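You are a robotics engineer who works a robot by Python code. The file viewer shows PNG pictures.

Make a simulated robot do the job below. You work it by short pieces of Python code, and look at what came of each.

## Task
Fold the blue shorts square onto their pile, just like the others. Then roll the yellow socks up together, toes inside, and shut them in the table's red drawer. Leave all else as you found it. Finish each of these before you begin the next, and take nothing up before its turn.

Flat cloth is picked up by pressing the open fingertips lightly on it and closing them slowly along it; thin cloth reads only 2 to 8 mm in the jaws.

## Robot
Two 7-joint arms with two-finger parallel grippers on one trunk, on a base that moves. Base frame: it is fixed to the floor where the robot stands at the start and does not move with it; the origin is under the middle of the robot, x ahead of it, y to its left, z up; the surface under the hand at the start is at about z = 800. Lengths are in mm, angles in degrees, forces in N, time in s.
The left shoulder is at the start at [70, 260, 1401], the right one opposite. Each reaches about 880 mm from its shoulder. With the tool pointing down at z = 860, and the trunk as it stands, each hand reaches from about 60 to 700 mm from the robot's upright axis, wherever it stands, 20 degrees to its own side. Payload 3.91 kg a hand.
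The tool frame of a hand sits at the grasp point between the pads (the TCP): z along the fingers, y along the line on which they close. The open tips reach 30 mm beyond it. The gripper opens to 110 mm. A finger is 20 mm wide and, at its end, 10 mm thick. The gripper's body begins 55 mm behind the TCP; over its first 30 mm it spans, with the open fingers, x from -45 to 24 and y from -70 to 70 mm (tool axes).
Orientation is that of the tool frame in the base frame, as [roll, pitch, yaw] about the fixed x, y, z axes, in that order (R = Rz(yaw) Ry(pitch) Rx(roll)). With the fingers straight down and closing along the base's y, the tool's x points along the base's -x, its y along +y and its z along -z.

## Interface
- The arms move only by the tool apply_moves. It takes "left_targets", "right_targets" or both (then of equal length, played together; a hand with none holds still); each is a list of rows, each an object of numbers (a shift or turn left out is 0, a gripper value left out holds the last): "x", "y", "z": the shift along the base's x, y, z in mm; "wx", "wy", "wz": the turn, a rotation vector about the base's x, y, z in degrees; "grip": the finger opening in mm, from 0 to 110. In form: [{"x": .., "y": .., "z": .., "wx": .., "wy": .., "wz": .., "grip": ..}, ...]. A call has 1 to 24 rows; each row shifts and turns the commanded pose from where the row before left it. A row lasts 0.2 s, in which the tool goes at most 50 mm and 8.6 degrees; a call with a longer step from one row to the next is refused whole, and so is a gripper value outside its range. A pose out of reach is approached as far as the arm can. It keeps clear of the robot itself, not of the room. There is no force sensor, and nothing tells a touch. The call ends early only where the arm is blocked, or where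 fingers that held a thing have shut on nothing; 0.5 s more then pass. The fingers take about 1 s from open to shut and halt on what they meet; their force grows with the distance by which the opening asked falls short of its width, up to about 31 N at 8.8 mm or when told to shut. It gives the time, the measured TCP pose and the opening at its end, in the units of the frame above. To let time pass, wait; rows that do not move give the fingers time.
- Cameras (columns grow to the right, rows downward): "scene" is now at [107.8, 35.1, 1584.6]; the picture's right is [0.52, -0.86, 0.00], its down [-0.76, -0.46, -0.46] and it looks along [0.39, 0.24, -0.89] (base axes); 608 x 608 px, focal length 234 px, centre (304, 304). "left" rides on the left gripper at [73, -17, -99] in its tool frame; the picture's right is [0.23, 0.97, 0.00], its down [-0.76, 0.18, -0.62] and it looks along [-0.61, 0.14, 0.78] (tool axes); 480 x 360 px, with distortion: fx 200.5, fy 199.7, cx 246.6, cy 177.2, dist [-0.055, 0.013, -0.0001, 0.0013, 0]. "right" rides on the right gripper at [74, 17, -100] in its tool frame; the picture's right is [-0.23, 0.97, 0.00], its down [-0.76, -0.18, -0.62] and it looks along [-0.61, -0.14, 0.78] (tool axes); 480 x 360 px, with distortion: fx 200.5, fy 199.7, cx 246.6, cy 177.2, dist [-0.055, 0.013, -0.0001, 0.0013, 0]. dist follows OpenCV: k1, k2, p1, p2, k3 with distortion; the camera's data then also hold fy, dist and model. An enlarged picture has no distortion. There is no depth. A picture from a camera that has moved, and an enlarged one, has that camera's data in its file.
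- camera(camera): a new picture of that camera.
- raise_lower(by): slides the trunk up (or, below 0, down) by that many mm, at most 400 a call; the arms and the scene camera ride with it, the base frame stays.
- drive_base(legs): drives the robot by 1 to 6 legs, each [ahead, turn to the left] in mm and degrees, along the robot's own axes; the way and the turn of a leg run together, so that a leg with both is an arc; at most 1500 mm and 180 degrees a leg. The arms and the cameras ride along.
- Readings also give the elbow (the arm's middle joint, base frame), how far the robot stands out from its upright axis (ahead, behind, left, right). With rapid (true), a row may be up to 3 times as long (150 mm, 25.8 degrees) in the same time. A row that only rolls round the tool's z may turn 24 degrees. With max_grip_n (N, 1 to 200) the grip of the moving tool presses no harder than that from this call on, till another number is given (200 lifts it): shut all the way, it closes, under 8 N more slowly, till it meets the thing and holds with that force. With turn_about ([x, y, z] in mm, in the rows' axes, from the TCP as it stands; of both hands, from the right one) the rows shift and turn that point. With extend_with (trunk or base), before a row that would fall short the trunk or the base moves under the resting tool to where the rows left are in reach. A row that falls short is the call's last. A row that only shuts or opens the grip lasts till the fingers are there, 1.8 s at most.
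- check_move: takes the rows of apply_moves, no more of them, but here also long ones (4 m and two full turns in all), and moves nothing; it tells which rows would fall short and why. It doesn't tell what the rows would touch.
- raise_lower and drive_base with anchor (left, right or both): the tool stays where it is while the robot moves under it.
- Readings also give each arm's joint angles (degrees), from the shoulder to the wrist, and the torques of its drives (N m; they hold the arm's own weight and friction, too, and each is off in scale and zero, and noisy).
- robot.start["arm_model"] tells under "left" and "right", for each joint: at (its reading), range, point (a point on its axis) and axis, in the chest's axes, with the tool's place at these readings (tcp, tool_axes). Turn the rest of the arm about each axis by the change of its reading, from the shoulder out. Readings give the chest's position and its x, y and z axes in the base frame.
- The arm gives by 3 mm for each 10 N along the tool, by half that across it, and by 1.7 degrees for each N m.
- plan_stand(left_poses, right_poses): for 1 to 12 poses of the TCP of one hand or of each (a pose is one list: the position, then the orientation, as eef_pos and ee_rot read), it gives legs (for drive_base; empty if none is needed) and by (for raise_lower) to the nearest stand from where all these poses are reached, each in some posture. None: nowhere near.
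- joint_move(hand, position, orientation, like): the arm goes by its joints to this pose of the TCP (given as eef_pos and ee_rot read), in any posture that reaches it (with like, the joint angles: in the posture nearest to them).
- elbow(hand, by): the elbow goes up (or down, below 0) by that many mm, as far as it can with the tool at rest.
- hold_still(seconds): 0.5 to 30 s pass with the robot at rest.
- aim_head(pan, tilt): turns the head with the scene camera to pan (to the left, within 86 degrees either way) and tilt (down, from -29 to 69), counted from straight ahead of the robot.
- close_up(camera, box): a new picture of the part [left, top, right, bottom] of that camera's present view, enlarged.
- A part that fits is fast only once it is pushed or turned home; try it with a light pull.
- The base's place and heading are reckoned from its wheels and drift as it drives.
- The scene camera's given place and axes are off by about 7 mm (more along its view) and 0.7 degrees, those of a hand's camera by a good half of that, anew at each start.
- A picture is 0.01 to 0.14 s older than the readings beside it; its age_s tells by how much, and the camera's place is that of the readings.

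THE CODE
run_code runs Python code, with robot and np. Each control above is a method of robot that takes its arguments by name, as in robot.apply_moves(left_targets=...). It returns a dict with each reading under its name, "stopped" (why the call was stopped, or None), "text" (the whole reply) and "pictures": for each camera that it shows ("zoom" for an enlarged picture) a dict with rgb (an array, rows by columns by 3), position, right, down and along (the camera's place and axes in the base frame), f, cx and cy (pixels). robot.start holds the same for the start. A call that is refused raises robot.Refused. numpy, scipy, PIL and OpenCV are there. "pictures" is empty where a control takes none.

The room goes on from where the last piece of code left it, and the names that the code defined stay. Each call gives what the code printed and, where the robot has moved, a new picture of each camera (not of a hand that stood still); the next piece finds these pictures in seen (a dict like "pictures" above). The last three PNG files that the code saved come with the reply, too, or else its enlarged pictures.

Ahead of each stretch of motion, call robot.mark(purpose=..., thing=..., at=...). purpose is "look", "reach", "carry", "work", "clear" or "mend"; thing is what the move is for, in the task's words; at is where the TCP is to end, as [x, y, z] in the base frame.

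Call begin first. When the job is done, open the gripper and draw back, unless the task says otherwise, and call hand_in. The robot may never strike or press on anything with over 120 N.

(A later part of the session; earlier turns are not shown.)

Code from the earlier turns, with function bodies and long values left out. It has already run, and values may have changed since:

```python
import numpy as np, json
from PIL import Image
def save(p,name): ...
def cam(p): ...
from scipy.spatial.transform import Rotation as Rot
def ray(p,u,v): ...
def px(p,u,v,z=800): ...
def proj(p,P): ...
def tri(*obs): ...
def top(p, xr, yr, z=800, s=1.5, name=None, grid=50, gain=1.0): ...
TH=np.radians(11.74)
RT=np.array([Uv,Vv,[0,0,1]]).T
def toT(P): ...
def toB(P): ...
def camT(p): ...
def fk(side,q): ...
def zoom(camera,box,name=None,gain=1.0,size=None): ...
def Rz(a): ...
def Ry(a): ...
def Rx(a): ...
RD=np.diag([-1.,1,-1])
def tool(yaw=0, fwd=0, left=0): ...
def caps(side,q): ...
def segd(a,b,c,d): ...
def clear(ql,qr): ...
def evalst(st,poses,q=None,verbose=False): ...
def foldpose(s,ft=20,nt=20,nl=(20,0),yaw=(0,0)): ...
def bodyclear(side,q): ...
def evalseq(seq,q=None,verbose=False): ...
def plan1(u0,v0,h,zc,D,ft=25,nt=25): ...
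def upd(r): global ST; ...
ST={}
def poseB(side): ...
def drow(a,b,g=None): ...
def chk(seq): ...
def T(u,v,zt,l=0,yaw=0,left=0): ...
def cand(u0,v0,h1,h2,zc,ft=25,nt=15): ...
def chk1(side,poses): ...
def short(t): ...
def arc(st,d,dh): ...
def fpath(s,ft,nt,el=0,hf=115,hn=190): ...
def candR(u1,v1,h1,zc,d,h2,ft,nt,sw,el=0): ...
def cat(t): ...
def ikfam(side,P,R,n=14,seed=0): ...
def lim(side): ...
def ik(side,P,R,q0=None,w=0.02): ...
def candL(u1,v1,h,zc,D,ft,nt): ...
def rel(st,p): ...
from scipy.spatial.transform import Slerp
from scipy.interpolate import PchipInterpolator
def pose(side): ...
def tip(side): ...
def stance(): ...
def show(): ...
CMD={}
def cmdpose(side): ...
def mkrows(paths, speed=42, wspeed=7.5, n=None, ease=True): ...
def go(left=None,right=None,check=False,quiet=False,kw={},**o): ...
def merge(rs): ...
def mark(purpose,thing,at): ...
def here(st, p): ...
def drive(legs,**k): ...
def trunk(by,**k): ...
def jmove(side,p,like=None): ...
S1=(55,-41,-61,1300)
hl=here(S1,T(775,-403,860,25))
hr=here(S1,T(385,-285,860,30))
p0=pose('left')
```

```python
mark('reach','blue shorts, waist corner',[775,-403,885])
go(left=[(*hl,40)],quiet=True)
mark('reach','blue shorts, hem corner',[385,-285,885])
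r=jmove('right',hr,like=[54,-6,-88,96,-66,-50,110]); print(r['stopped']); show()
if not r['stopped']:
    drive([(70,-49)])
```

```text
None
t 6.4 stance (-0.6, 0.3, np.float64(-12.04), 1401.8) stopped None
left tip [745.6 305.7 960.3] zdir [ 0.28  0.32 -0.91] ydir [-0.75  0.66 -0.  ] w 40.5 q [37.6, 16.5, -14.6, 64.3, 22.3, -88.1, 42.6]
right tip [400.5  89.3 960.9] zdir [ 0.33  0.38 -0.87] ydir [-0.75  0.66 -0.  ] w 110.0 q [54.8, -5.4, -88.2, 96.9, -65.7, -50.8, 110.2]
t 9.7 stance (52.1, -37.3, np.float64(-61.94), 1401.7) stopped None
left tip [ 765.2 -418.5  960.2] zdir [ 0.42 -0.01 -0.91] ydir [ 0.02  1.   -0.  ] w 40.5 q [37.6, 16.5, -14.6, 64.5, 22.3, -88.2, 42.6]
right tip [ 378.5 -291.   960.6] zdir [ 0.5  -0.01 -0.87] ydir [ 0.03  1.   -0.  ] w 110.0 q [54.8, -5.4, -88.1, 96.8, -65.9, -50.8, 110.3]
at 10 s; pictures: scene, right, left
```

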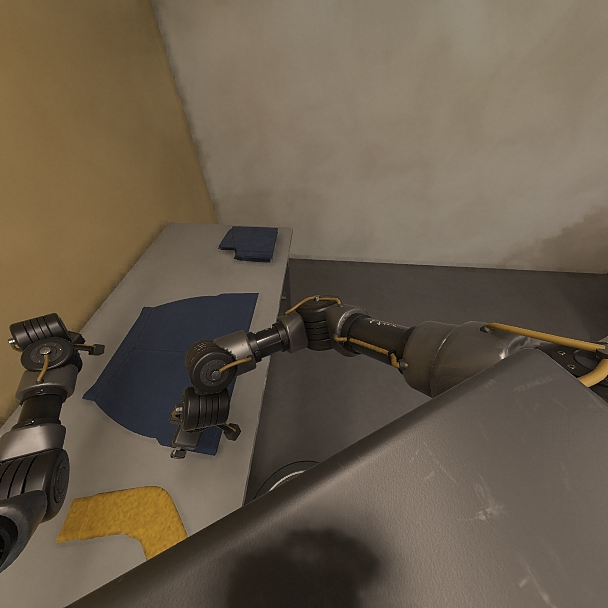

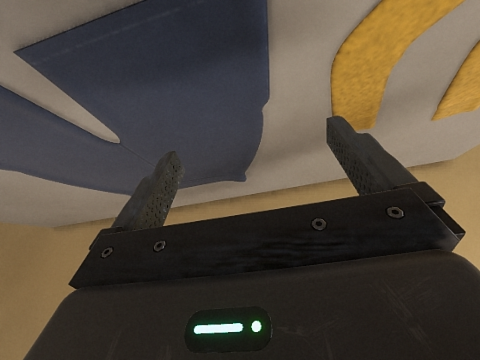

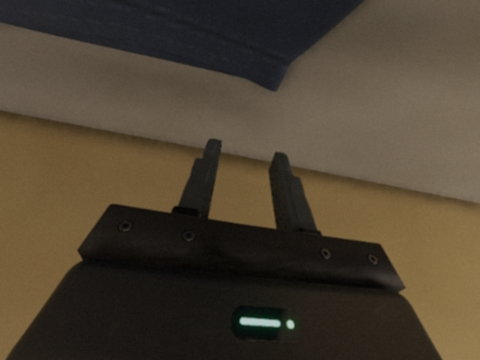

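```python
A={k:camT(v) for k,v in seen.items()}
mark('reach','blue shorts, left corners',[775,-410,885])
trunk(-100); show()
def pic(c): return camT(robot.camera(camera=c)['pictures'][c])
B={c:pic(c) for c in('left','right','scene')}
a=top(A['left'],(680,880),(-520,-280),z=802,s=2.5,grid=20,gain=1.6); b=top(B['left'],(680,880),(-520,-280),z=802,s=2.5,grid=20,gain=1.6)
Image.fromarray(np.hstack([a,b])).save('a.png')
a=top(A['right'],(320,560),(-420,-180),z=802,s=2.5,grid=20,gain=1.6); b=top(B['right'],(320,560),(-420,-180),z=802,s=2.5,grid=20,gain=1.6)
Image.fromarray(np.hstack([a,b])).save('b.png')
top(A['scene'],(200,950),(-1500,0),z=802,s=.8,name='c.png',grid=100,gain=1.5);
```

```text
t 11.5 stance (52.1, -37.3, np.float64(-61.94), 1302.1) stopped None
left tip [ 765.1 -418.6  861.2] zdir [ 0.42 -0.01 -0.91] ydir [ 0.02  1.   -0.  ] w 40.5 q [37.6, 16.5, -14.6, 64.4, 22.4, -88.1, 42.5]
right tip [ 378.3 -290.7  861.5] zdir [ 0.5  -0.01 -0.87] ydir [ 0.03  1.   -0.  ] w 110.0 q [54.8, -5.4, -88.1, 96.8, -65.9, -50.8, 110.3]
at 11 s; pictures: scene, right, left, a.png, b.png, c.png
```

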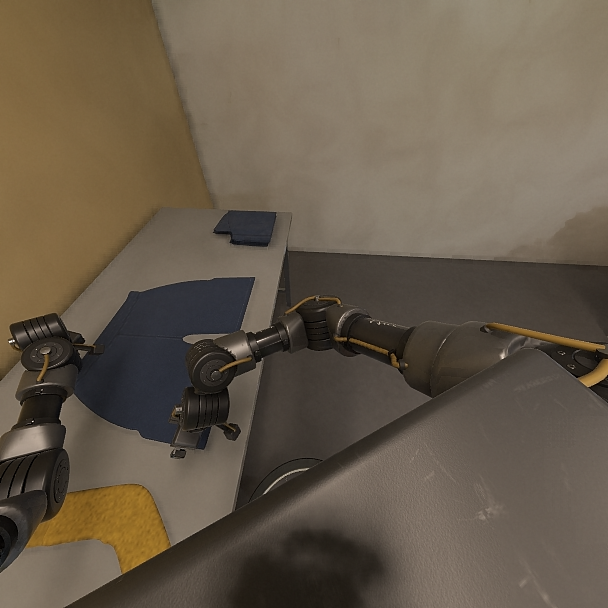

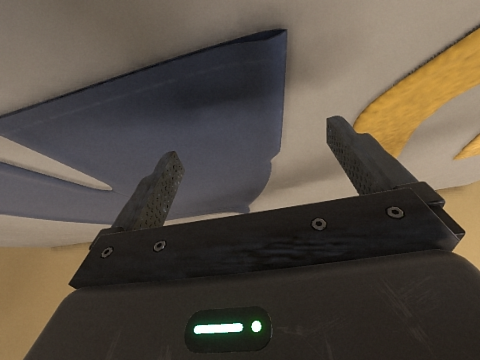

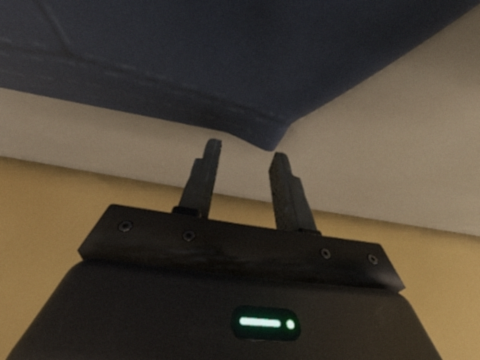

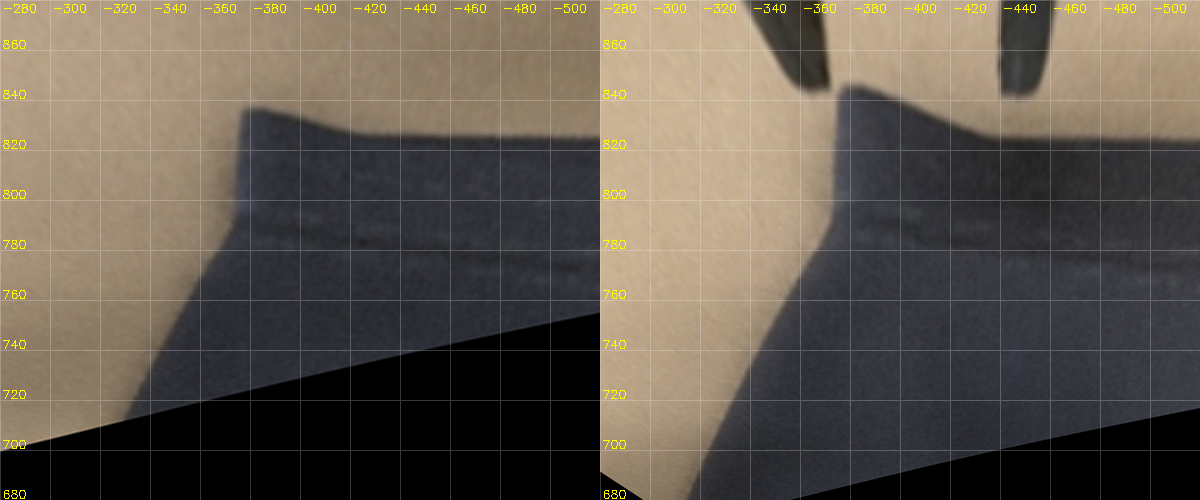

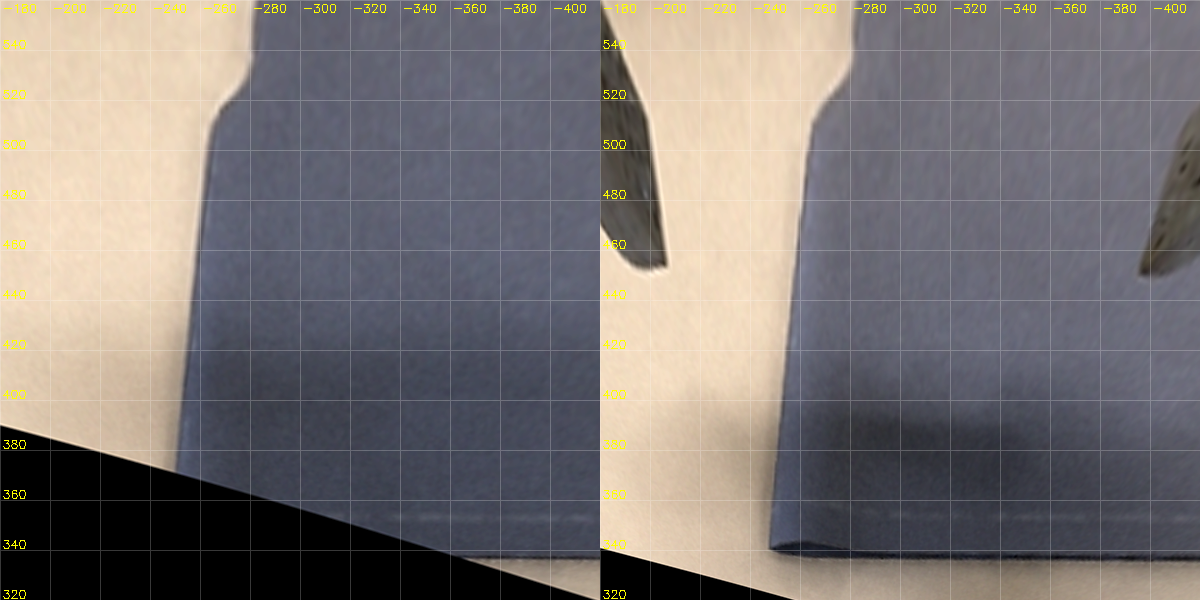

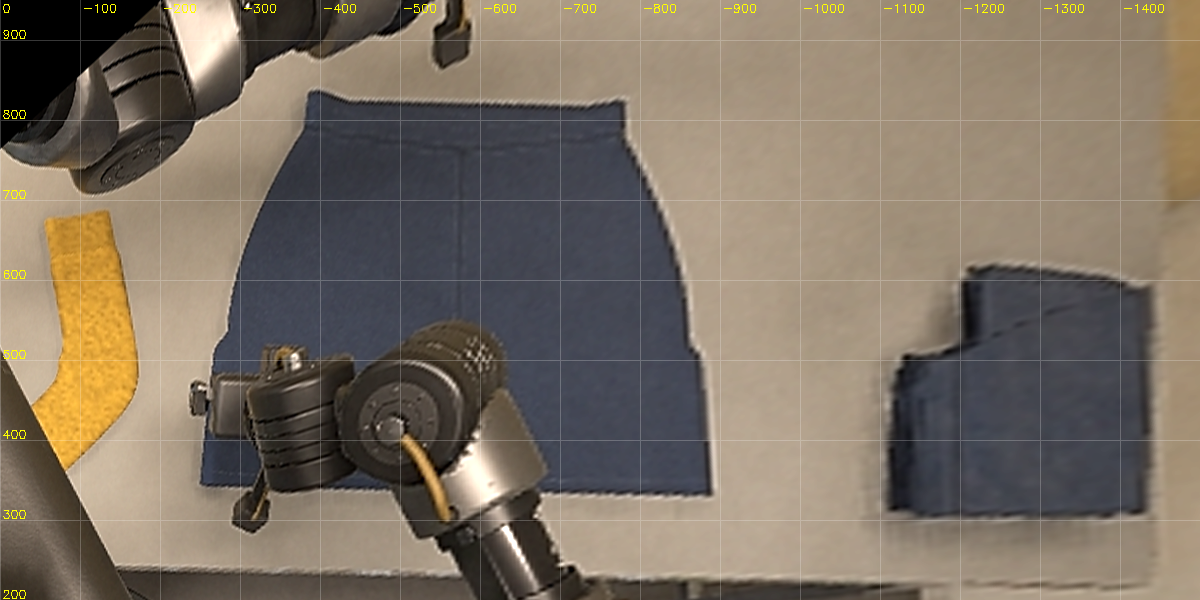

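```python
s1=stance()
def foldseq(s1,D,dh=0,ft=25,nt=30,dz=0):
    s2=arc(s1,D,dh); s2=(s2[0],s2[1],s2[2],s2[3]+dz); sm=arc(s1,D/2,dh/2)
    return [(s1,T(790,-398,804,ft),T(380,-277,804,nt)),
      (s1,T(790,-418,804,ft),T(380,-297,804,nt)),
      (s1,T(788,-440,860,ft),T(382,-370,910,nt)),
      (s1,T(786,-500,905,ft),T(388,-520,1000,nt)),
      (sm,T(786,-500,905,ft),T(388,-520,1000,nt)),
      (s2,T(786,-500,905,ft),T(388,-520,1000,nt)),
      (s2,T(786,-590,925,ft),T(386,-630,1010,nt)),
      (s2,T(788,-690,875,ft),T(382,-770,925,nt)),
      (s2,T(790,-735,812,ft),T(380,-855,812,nt))]
for D,dh in((220,0),(220,-5),(200,0)):
    s=foldseq(s1,D,dh); print(np.round(s[-1][0]),chk(s)['text'])
evalseq(foldseq(s1,220),q=(ST['left_joint angles'],ST['right_joint angles']),verbose=True)
```

```text
[ 156. -231.  -62. 1302.] every row is in reach
[ 147. -236.  -67. 1302.] every row is in reach
[ 146. -214.  -62. 1302.] left hand would fall short: row 9 (row 9: the arm is stretched; short by 21.0 mm and 0.0 degrees; the last pose is in reach with the trunk moved by -50.0 mm; with extend_with the robot looks for a place from which the rows are in reach)
[ 38.  15.  -9.  52.  18. -76.  43.] [ 52.  -5. -96.  90. -49. -49.  97.] (0, 0, 152, 37) elbz 1031 1069
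[ 42.  14. -10.  46.  18. -73.  45.] [ 53.  -3. -96.  89. -48. -47.  95.] (0, 0, 158, 43) elbz 1046 1074
[ 45.  14. -13.  50.  19. -81.  44.] [ 66.   0. -87.  97. -65. -37. 109.] (0, 0, 154, 70) elbz 1063 1153
[ 58.  10. -16.  33.  16. -77.  48.] [ 78.   8. -79.  84. -67. -18.  95.] (0, 0, 192, 90) elbz 1130 1231
[  36.   20.  -19.   78.   21. -100.   49.] [ 77.   9. -81. 109. -74. -27. 119.] (0, 0, 224, 90) elbz 1028 1222
[  17.   22.   -6.  105.    0. -108.   63.] [ 84.   2. -93. 129. -77. -33. 150.] (7, 1, 237, 85) elbz 975 1262
[  32.   18.  -15.   90.   -0. -108.   67.] [ 83.  18. -88. 119. -69. -24. 123.] (3, 0, 255, 82) elbz 1010 1260
[ 45.  11. -24.  59.   2. -92.  72.] [ 76.  25. -92.  93. -52. -13.  88.] (0, 0, 269, 75) elbz 1057 1217
[ 58.   3. -29.  18.  -3. -66.  80.] [ 69.  19. -99.  60. -39.   2.  67.] (3, 0, 283, 73) elbz 1126 1167
at 11 s; pictures: scene
```

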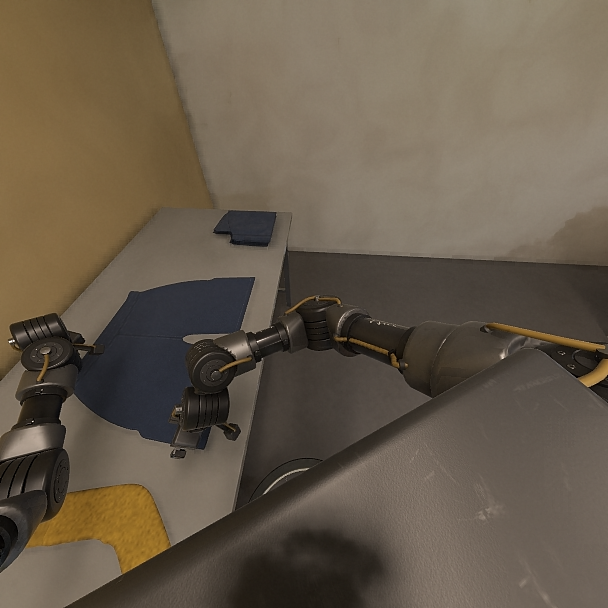

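```python
mark('reach','blue shorts, waist and hem corners',T(790,-398,804,25)[0])
tq0={s:np.array(ST[s+'_joint torques']) for s in('left','right')}
go(left=[(*T(790,-398,815,25),40)],right=[(*T(380,-277,815,30),40)],n=5,quiet=True)
tq1={s:np.array(ST[s+'_joint torques']) for s in('left','right')}; show()
go(left=[(*T(790,-398,803.5,25),40)],right=[(*T(380,-277,804,30),40)],n=2)
for s in tq0: print(s,tq0[s],tq1[s],ST[s+'_joint torques'])
zoom('left',[170,70,330,190],'a.png',1.6);zoom('right',[170,70,330,190],'b.png',1.6);
```

```text
t 12.9 stance (52.1, -37.3, np.float64(-61.94), 1302.1) stopped None
left tip [ 790.1 -397.9  813.8] zdir [ 0.42 -0.   -0.91] ydir [ 0.  1. -0.] w 40.5 q [36.6, 15.7, -9.0, 56.0, 20.0, -78.6, 41.8]
right tip [ 379.7 -277.7  814.4] zdir [ 0.5  -0.   -0.87] ydir [-0.  1. -0.] w 39.8 q [51.0, -4.9, -93.1, 91.6, -53.0, -50.7, 97.9]
t 13.7 stance (52.1, -37.3, np.float64(-61.94), 1302.4) stopped None
left tip [ 790.3 -397.9  807.1] zdir [ 0.43 -0.01 -0.9 ] ydir [ 0.    1.   -0.01] w 40.2 q [36.7, 15.3, -8.6, 54.0, 19.7, -76.5, 42.1]
right tip [ 379.8 -276.5  806.8] zdir [ 0.5  -0.   -0.87] ydir [ 0.  1. -0.] w 40.0 q [50.4, -4.7, -94.2, 90.5, -49.9, -50.6, 95.5]
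left [20.87  3.76  2.85  6.6   0.25  0.48  0.07] [20.66  4.44  1.73  7.11  0.44  0.47  0.12] [17.78, 2.89, 1.55, 4.91, 0.02, -0.14, 0.06]
right [16.64 -4.31  6.06  4.8   0.67 -0.26 -0.07] [15.84 -4.41  6.23  6.23  0.63 -0.06 -0.05] [12.78, -3.01, 3.69, 4.17, -0.08, 0.25, 0.03]
at 14 s; pictures: scene, right, left, a.png, b.png
```

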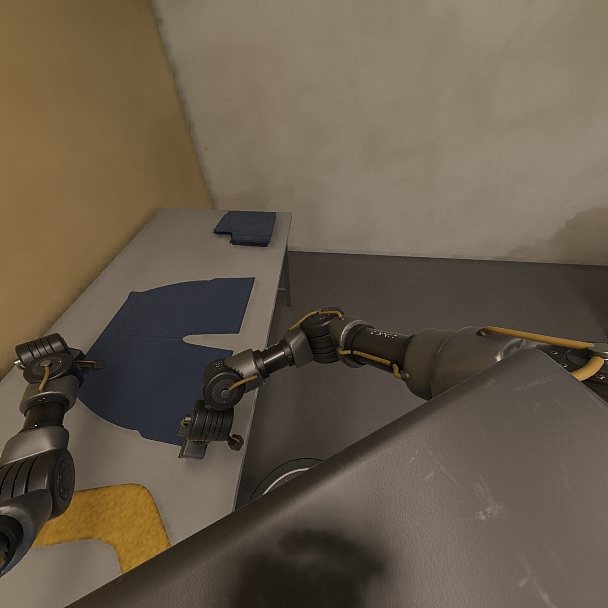

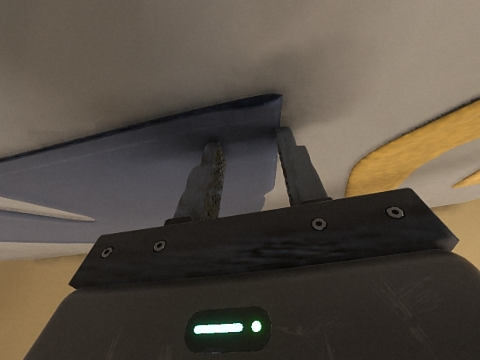

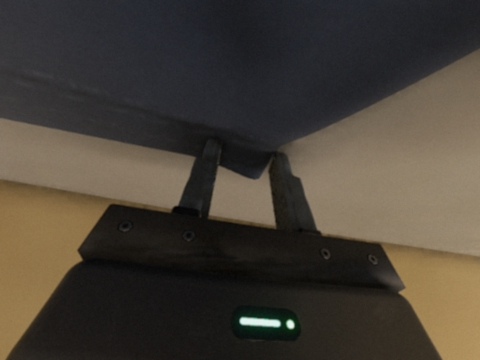

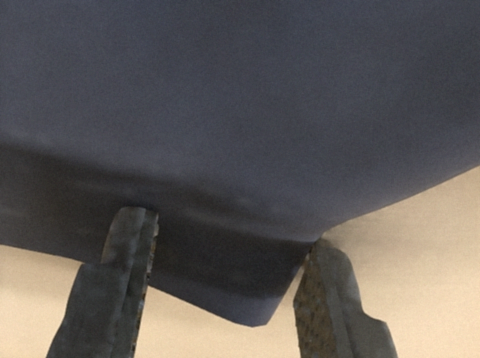

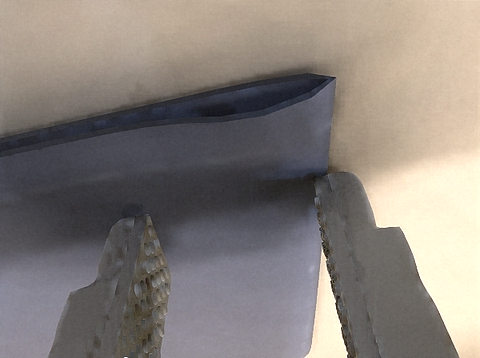

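```python
def pinch(specs,steps=(33,26,19,13,0,0),G=40):
    # specs: side -> shift (table frame) made while the fingers close
    rows={}
    for s,d in specs.items():
        d=np.array(d,float); rs=[]; prev=G
        for g in steps:
            k=(prev-g)/G; prev=g; b=toB(d*k)
            rs.append(dict(x=float(b[0]),y=float(b[1]),z=float(b[2]),grip=float(g)))
        rows[s+'_targets']=rs
        c=cmdpose(s); CMD[s]=(c[0]+d,c[1])
    r=upd(robot.apply_moves(**rows)); show(); return r
mark('work','blue shorts, fold leg onto leg',T(790,-416,804,25)[0])
pinch(dict(left=[0,-18,0],right=[0,-18,0]))
zoom('left',[170,70,330,190],'a.png',1.6);zoom('right',[170,70,330,190],'b.png',1.6);
```

```text
t 15.1 stance (52.1, -37.3, np.float64(-61.94), 1302.2) stopped None
left tip [ 789.1 -414.9  807.8] zdir [ 0.43 -0.   -0.9 ] ydir [ 0.  1. -0.] w 6.5 q [40.0, 14.0, -9.8, 48.6, 19.6, -74.6, 43.1]
right tip [ 379.8 -292.5  807.1] zdir [ 0.51  0.   -0.86] ydir [-0.  1.  0.] w 6.0 q [51.2, -3.0, -93.6, 90.2, -48.8, -48.3, 93.6]
at 15 s; pictures: scene, right, left, a.png, b.png
```

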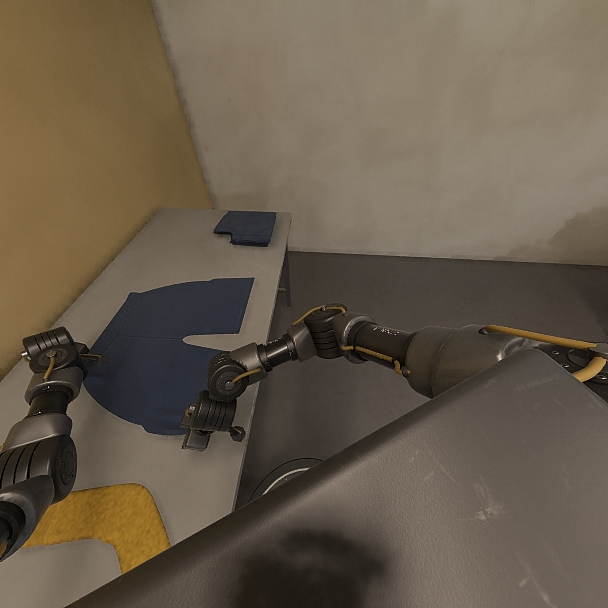

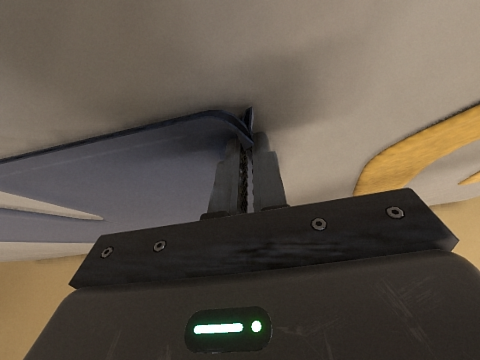

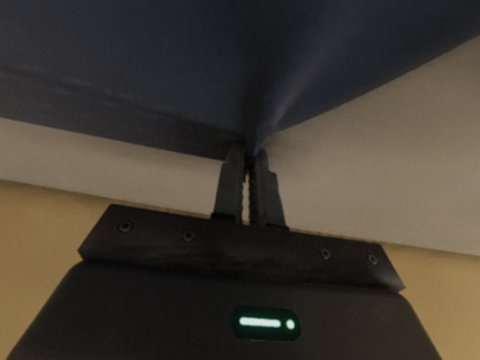

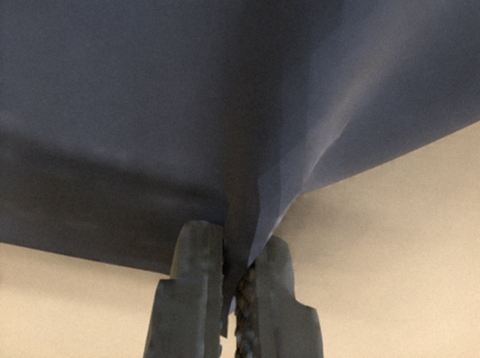

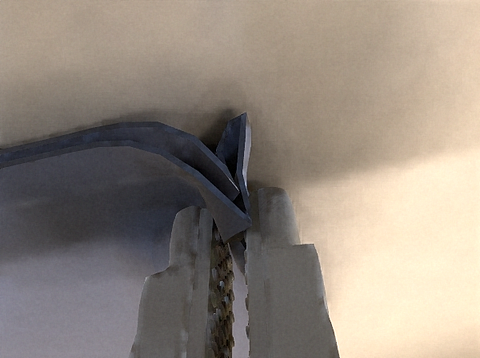

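```python
ft,nt=25,30
L=[T(788,-440,860,ft),T(786,-500,905,ft)]; R_=[T(382,-370,910,nt),T(388,-520,1000,nt)]
mark('work','blue shorts, fold leg onto leg',R_[-1][0])
if go(left=L,right=R_,check=True,speed=36): go(left=L,right=R_,speed=36)
```

```text
10 rows: every row is in reach
t 17.5 stance (52.1, -37.3, np.float64(-61.94), 1302.1) stopped None
left tip [ 785.8 -500.4  904.1] zdir [ 0.42 -0.   -0.91] ydir [ 0.  1. -0.] w 6.2 q [57.0, 10.1, -15.7, 34.8, 18.7, -78.5, 45.6]
right tip [ 387.3 -519.8  999.6] zdir [ 0.5   0.   -0.86] ydir [-0.  1. -0.] w 4.5 q [75.1, 7.6, -73.6, 83.8, -71.2, -20.8, 93.3]
at 18 s; pictures: scene, right, left
```

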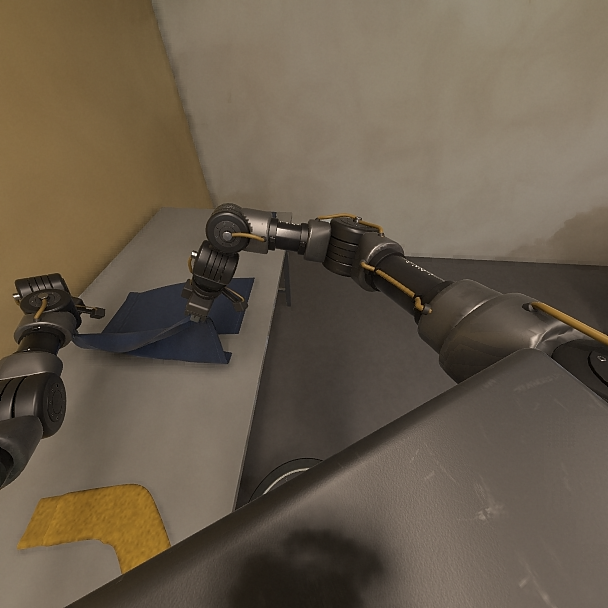

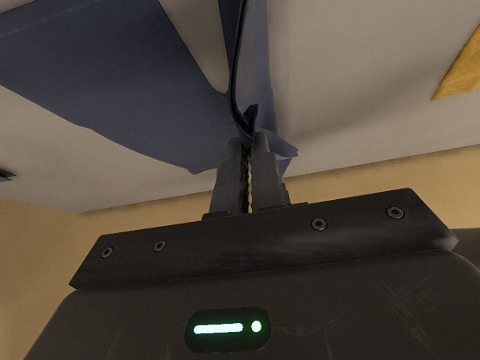

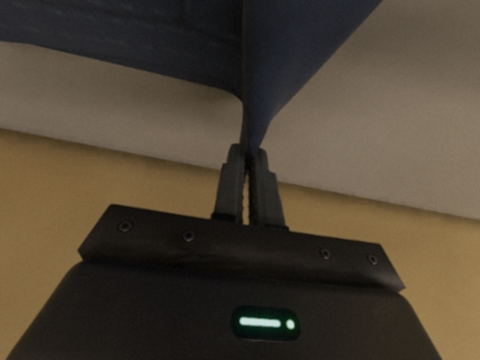

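```python
mark('work','blue shorts, fold leg onto leg',R_[-1][0])
r=drive([(232,-5)],anchor='both'); print(r['text'][:200])
Sx=pic('scene'); top(Sx,(250,900),(-1000,-300),z=802,s=1.4,name='c.png',grid=50,gain=1.5);
```

```text
t 23.0 stance (153.3, -246.0, np.float64(-67.34), 1301.8) stopped None
left tip [ 784.2 -497.1  904.4] zdir [ 0.42 -0.   -0.91] ydir [-0.  1. -0.] w 6.0 q [12.7, 36.0, -16.8, 110.5, 35.7, -112.8, 47.5]
right tip [ 386.  -516.8  999.1] zdir [ 0.5  -0.   -0.87] ydir [ 0.01  1.   -0.  ] w 4.5 q [78.1, -4.5, -86.8, 125.2, -84.5, -33.6, 147.4]
time: 23.0
left_eef_pos: [856.5, -329.7, 931.6]
left_ee_rot: [-179.9, 25.1, -168.2]
left_width: 6.0
left_joint angles: [12.7, 36.0, -16.8, 110.5, 35.7, -112.8, 47.5]
left_joint torques: [12.9, 9.95, 5
at 23 s; pictures: scene, c.png
```

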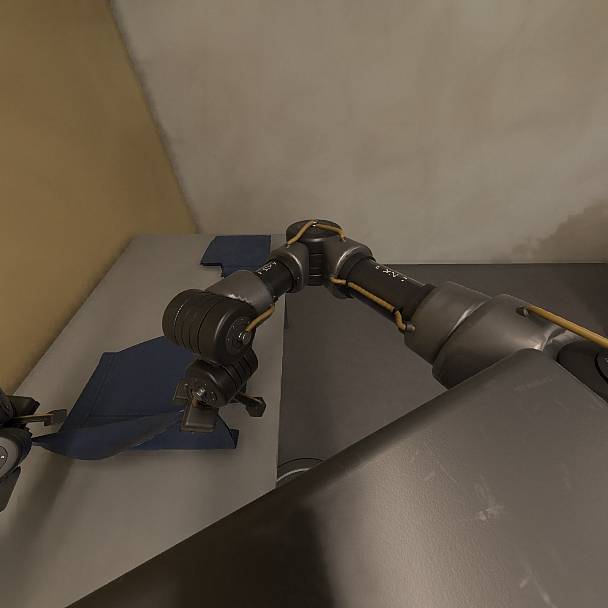

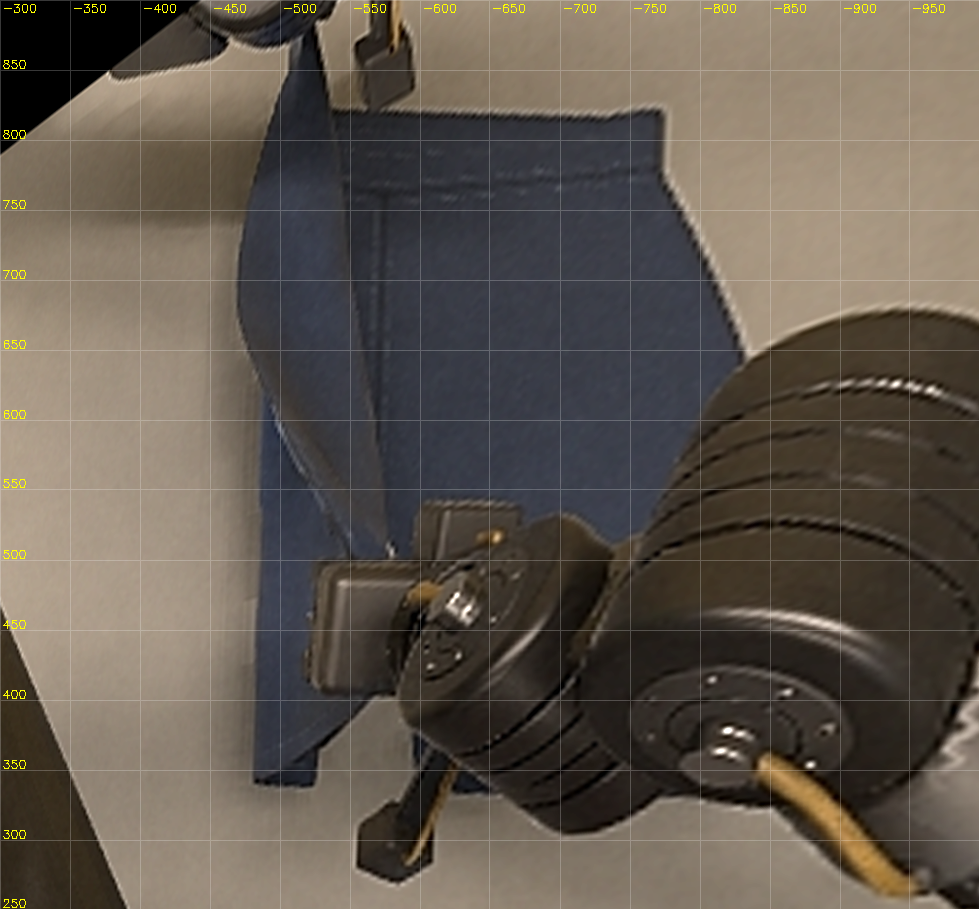

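```python
def T2(u,v,zt,fwd=0,left=0,yaw=0):
    R=Rz(yaw)@Rx(left)@Ry(-fwd)@RD; return (np.array([u,v,zt],float)-30*R[:,2],R)
for el,er in((0,0),(10,25),(20,30)):
  L=[T2(788,-580,930,ft,el*.3),T2(790,-675,890,ft,el*.7),T2(789,-728,822,ft,el)]
  R_=[T2(384,-620,1030,nt,er*.3),T2(378,-760,945,nt,er*.7),T2(376,-838,826,nt,er)]
  go(left=L,right=R_,check=True,speed=36)
```

```text
13 rows: every row is in reach
14 rows: every row is in reach
14 rows: left hand would fall short: row 3, 14 (row 3: joint 6 at its end (1 is at the shoulder); short by 16.0 mm and 1.0 degrees; the last pose is in reach with the trunk moved by -50.0 mm; with extend_with the robot looks for a place from which the rows are in reach)
at 24 s; pictures: scene
```

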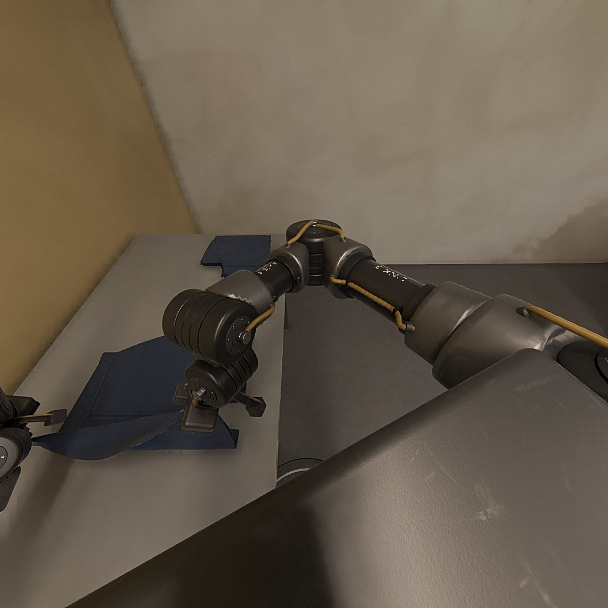

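```python
el,er=10,25
L=[T2(787,-580,930,ft,el*.3),T2(787,-675,890,ft,el*.7),T2(786,-726,826,ft,el)]
R_=[T2(384,-620,1030,nt,er*.3),T2(378,-760,945,nt,er*.7),T2(375,-836,830,nt,er)]
mark('work','blue shorts, fold leg onto leg',R_[-1][0])
go(left=L,right=R_,speed=36)
Sx=pic('scene'); top(Sx,(250,900),(-1000,-400),z=806,s=1.4,name='c.png',grid=50,gain=1.5);
```

```text
t 27.6 stance (153.4, -246.0, np.float64(-67.34), 1302.0) stopped None
left tip [ 785.6 -726.   826.3] zdir [ 0.42  0.15 -0.89] ydir [0.   0.99 0.17] w 6.0 q [51.3, 8.8, -25.6, 33.7, 12.3, -84.0, 62.3]
right tip [ 375.  -836.4  829.8] zdir [ 0.5   0.37 -0.79] ydir [-0.    0.91  0.42] w 4.2 q [71.5, -3.4, -120.1, 20.6, -40.1, 53.2, 76.3]
at 28 s; pictures: scene, right, left, c.png
```

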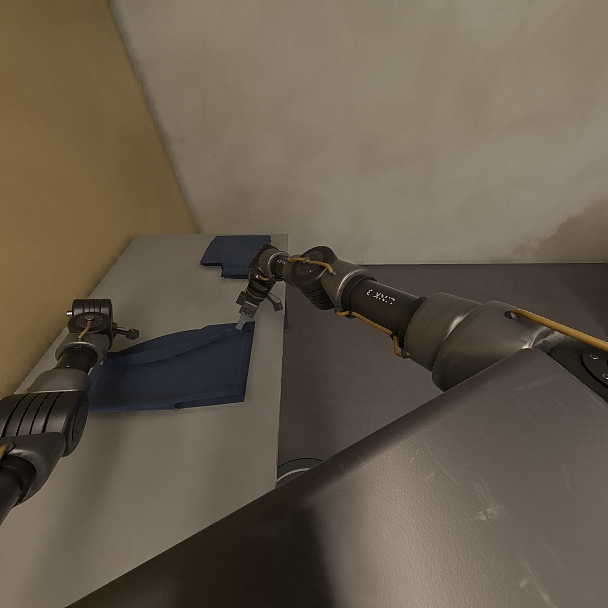

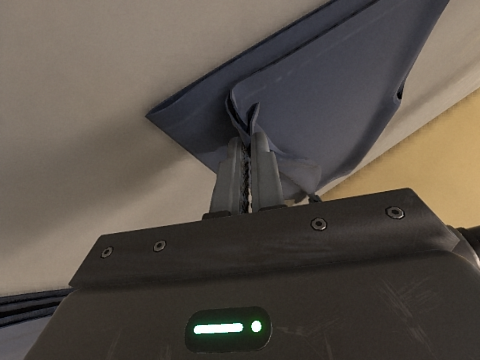

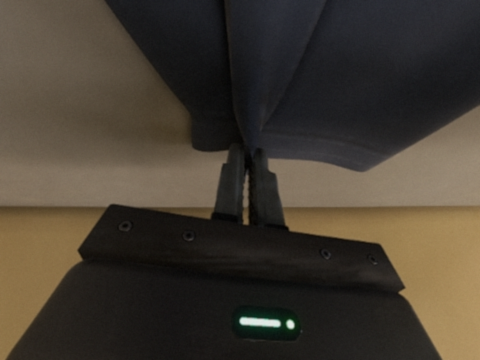

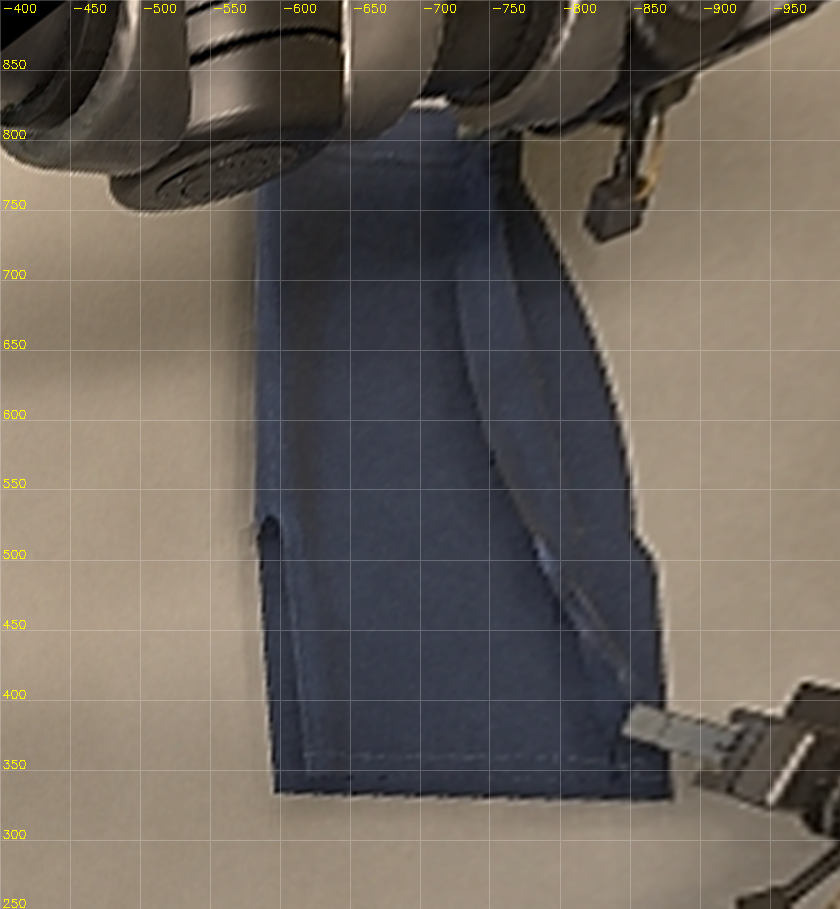

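```python
mark('clear','blue shorts',T2(786,-730,890,ft,el)[0])
go(left=[T2(786,-724,818,ft,el)],right=[T2(371,-832,820,nt,er)],n=1,quiet=True)
go(left=[(*T2(786,-730,820,ft,el),45)],right=[(*T2(371,-838,824,nt,er),45)],n=3,quiet=True)
go(left=[(*T2(775,-735,890,ft,el*.5),45)],right=[(*T2(371,-848,900,nt,er*.5),45)],n=3)
Sx=pic('scene'); top(Sx,(250,900),(-1000,-400),z=806,s=1.4,name='c.png',grid=50,gain=1.5);
```

```text
t 30.8 stance (153.4, -246.0, np.float64(-67.34), 1302.0) stopped None
left tip [ 775.3 -735.4  889.5] zdir [ 0.42  0.08 -0.9 ] ydir [0.   1.   0.09] w 45.0 q [48.1, 12.3, -26.2, 54.0, 16.6, -95.9, 59.6]
right tip [ 371.1 -848.6  899.7] zdir [ 0.5   0.19 -0.85] ydir [0.   0.98 0.22] w 44.2 q [76.2, 12.1, -92.7, 54.5, -55.0, 15.5, 69.6]
at 31 s; pictures: scene, right, left, c.png
```

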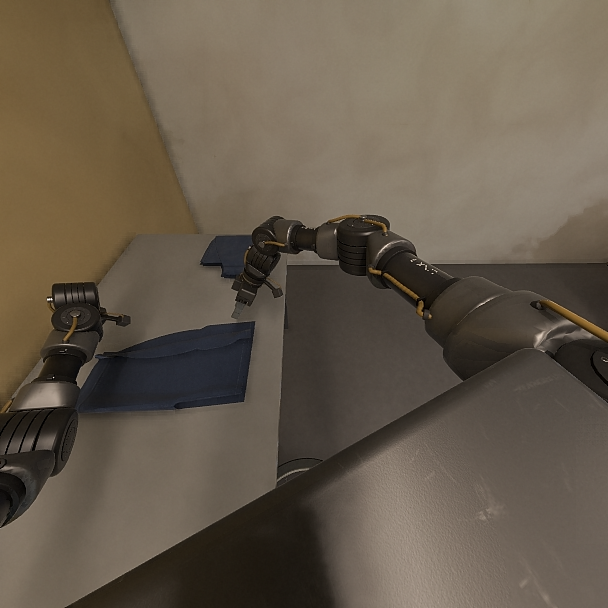

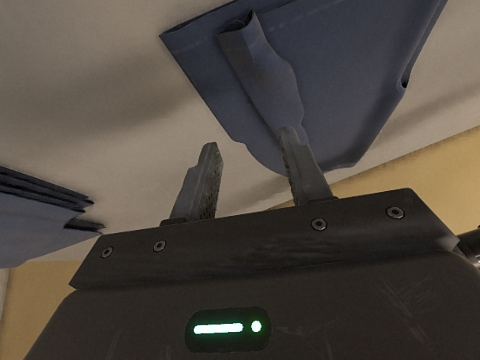

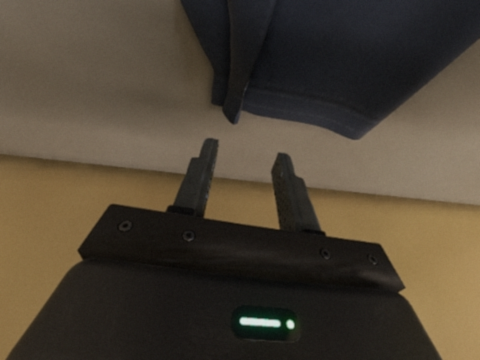

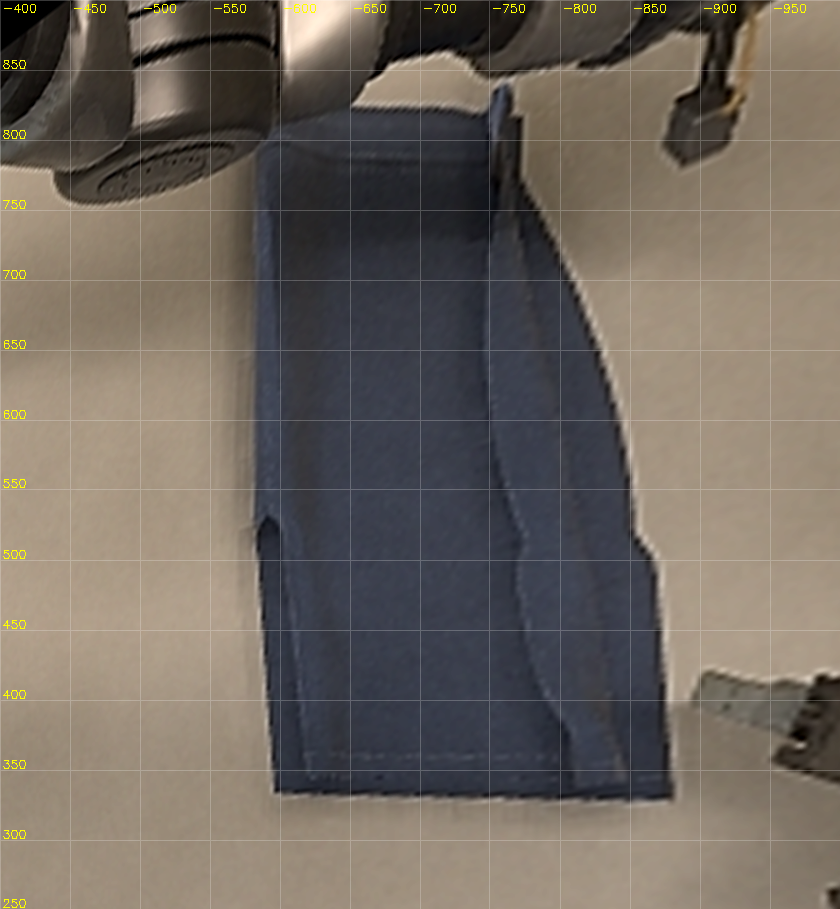

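```python
Zr=camT(zoom('right',[150,0,350,150],'a.png',1.7,960)); Zl=camT(zoom('left',[150,0,390,180],'b.png',2.2,960))
Zs=camT(zoom('scene',[70,290,270,430],'c.png',2.0,1100))
```

```text
at 31 s; pictures: a.png, b.png, c.png
```

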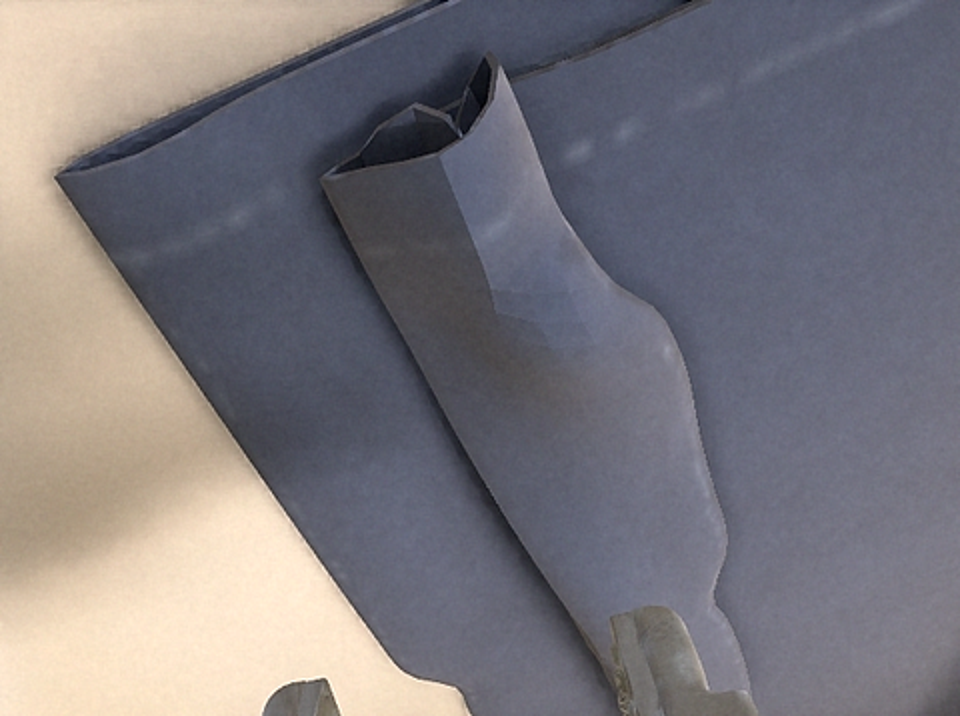

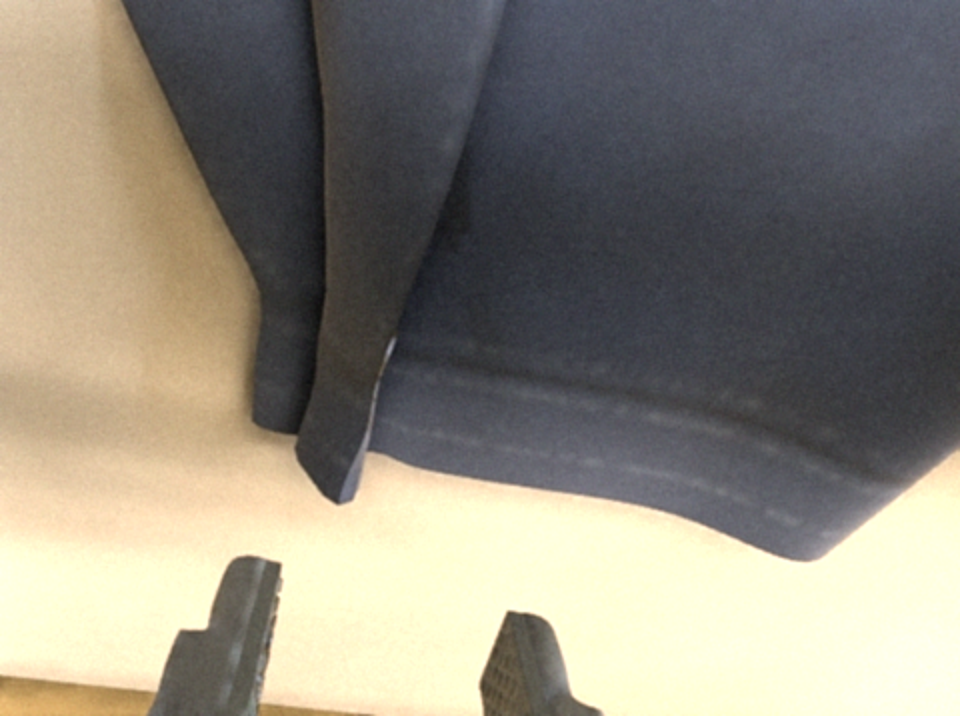

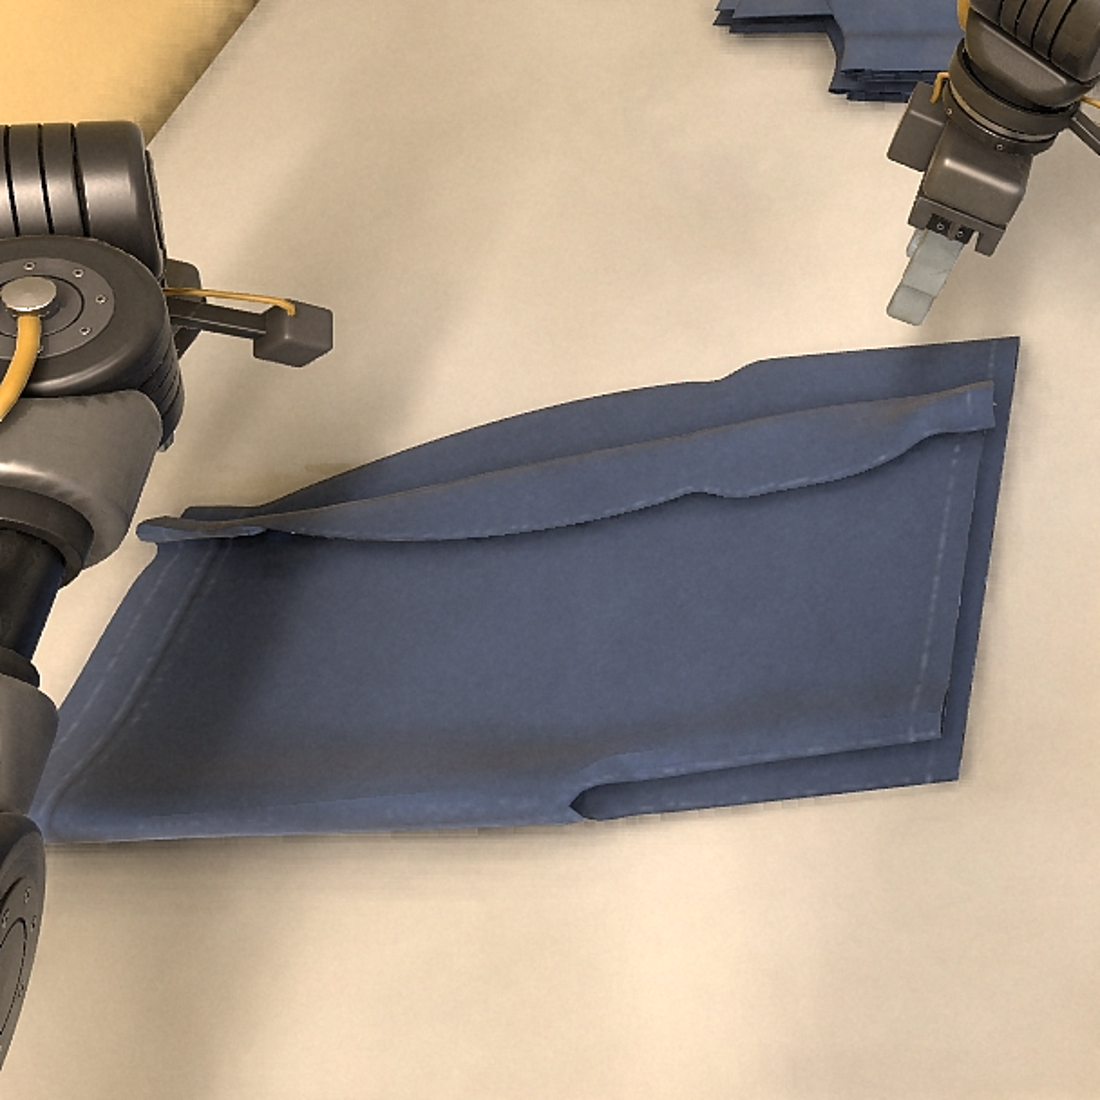

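```python
L=[T2(690,-700,860,ft),T2(640,-695,822,ft),T2(640,-715,814,ft),T2(643,-780,814,ft),T2(646,-835,820,ft),T2(640,-850,870,ft)]
R_=[T2(395,-770,865,nt),T2(420,-730,823,nt),T2(420,-750,814.5,nt),T2(420,-820,814.5,nt),T2(420,-875,821,nt),T2(415,-885,870,nt)]
mark('mend','blue shorts, folded-back edge',R_[-1][0])
if go(left=L,right=R_,check=True,speed=26):
    go(left=L,right=R_,speed=26)
    Sx=pic('scene'); top(Sx,(250,900),(-1000,-400),z=806,s=1.4,name='c.png',grid=50,gain=1.5);
```

```text
16 rows: left hand would fall short: row 13, 14 (row 13: the arm is stretched; short by 7.0 mm and 0.0 degrees; the last pose is in reach with the trunk moved by -50.0 mm; with extend_with the robot looks for a place from which the rows are in reach)
at 31 s; pictures: scene
```

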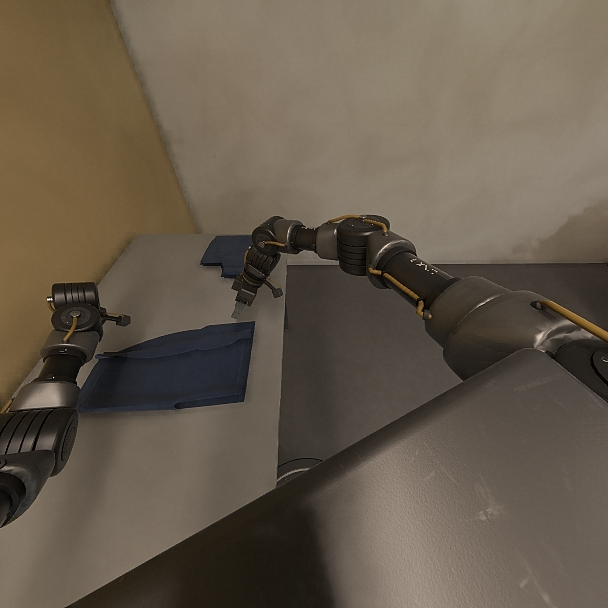

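```python
L=[T2(690,-700,860,ft),T2(640,-695,822,ft),T2(640,-715,814,ft),T2(643,-780,814,ft),T2(646,-835,822,ft,-8),T2(640,-850,870,ft,-10)]
if go(left=L,right=R_,check=True,speed=26):
    go(left=L,right=R_,speed=26)
    Sx=pic('scene'); top(Sx,(250,900),(-1000,-400),z=806,s=1.4,name='c.png',grid=50,gain=1.5);
```

```text
16 rows: every row is in reach
t 34.4 stance (153.4, -246.0, np.float64(-67.34), 1302.8) stopped None
left tip [ 639.7 -850.2  869.9] zdir [ 0.42 -0.16 -0.89] ydir [-0.    0.98 -0.17] w 45.0 q [51.7, -3.4, -30.4, 40.6, 20.6, -79.1, 73.0]
right tip [ 415.2 -885.   869.3] zdir [ 0.5   0.   -0.87] ydir [0. 1. 0.] w 44.2 q [74.0, 3.0, -94.8, 40.5, -48.2, 9.0, 60.9]
at 34 s; pictures: scene, right, left, c.png
```

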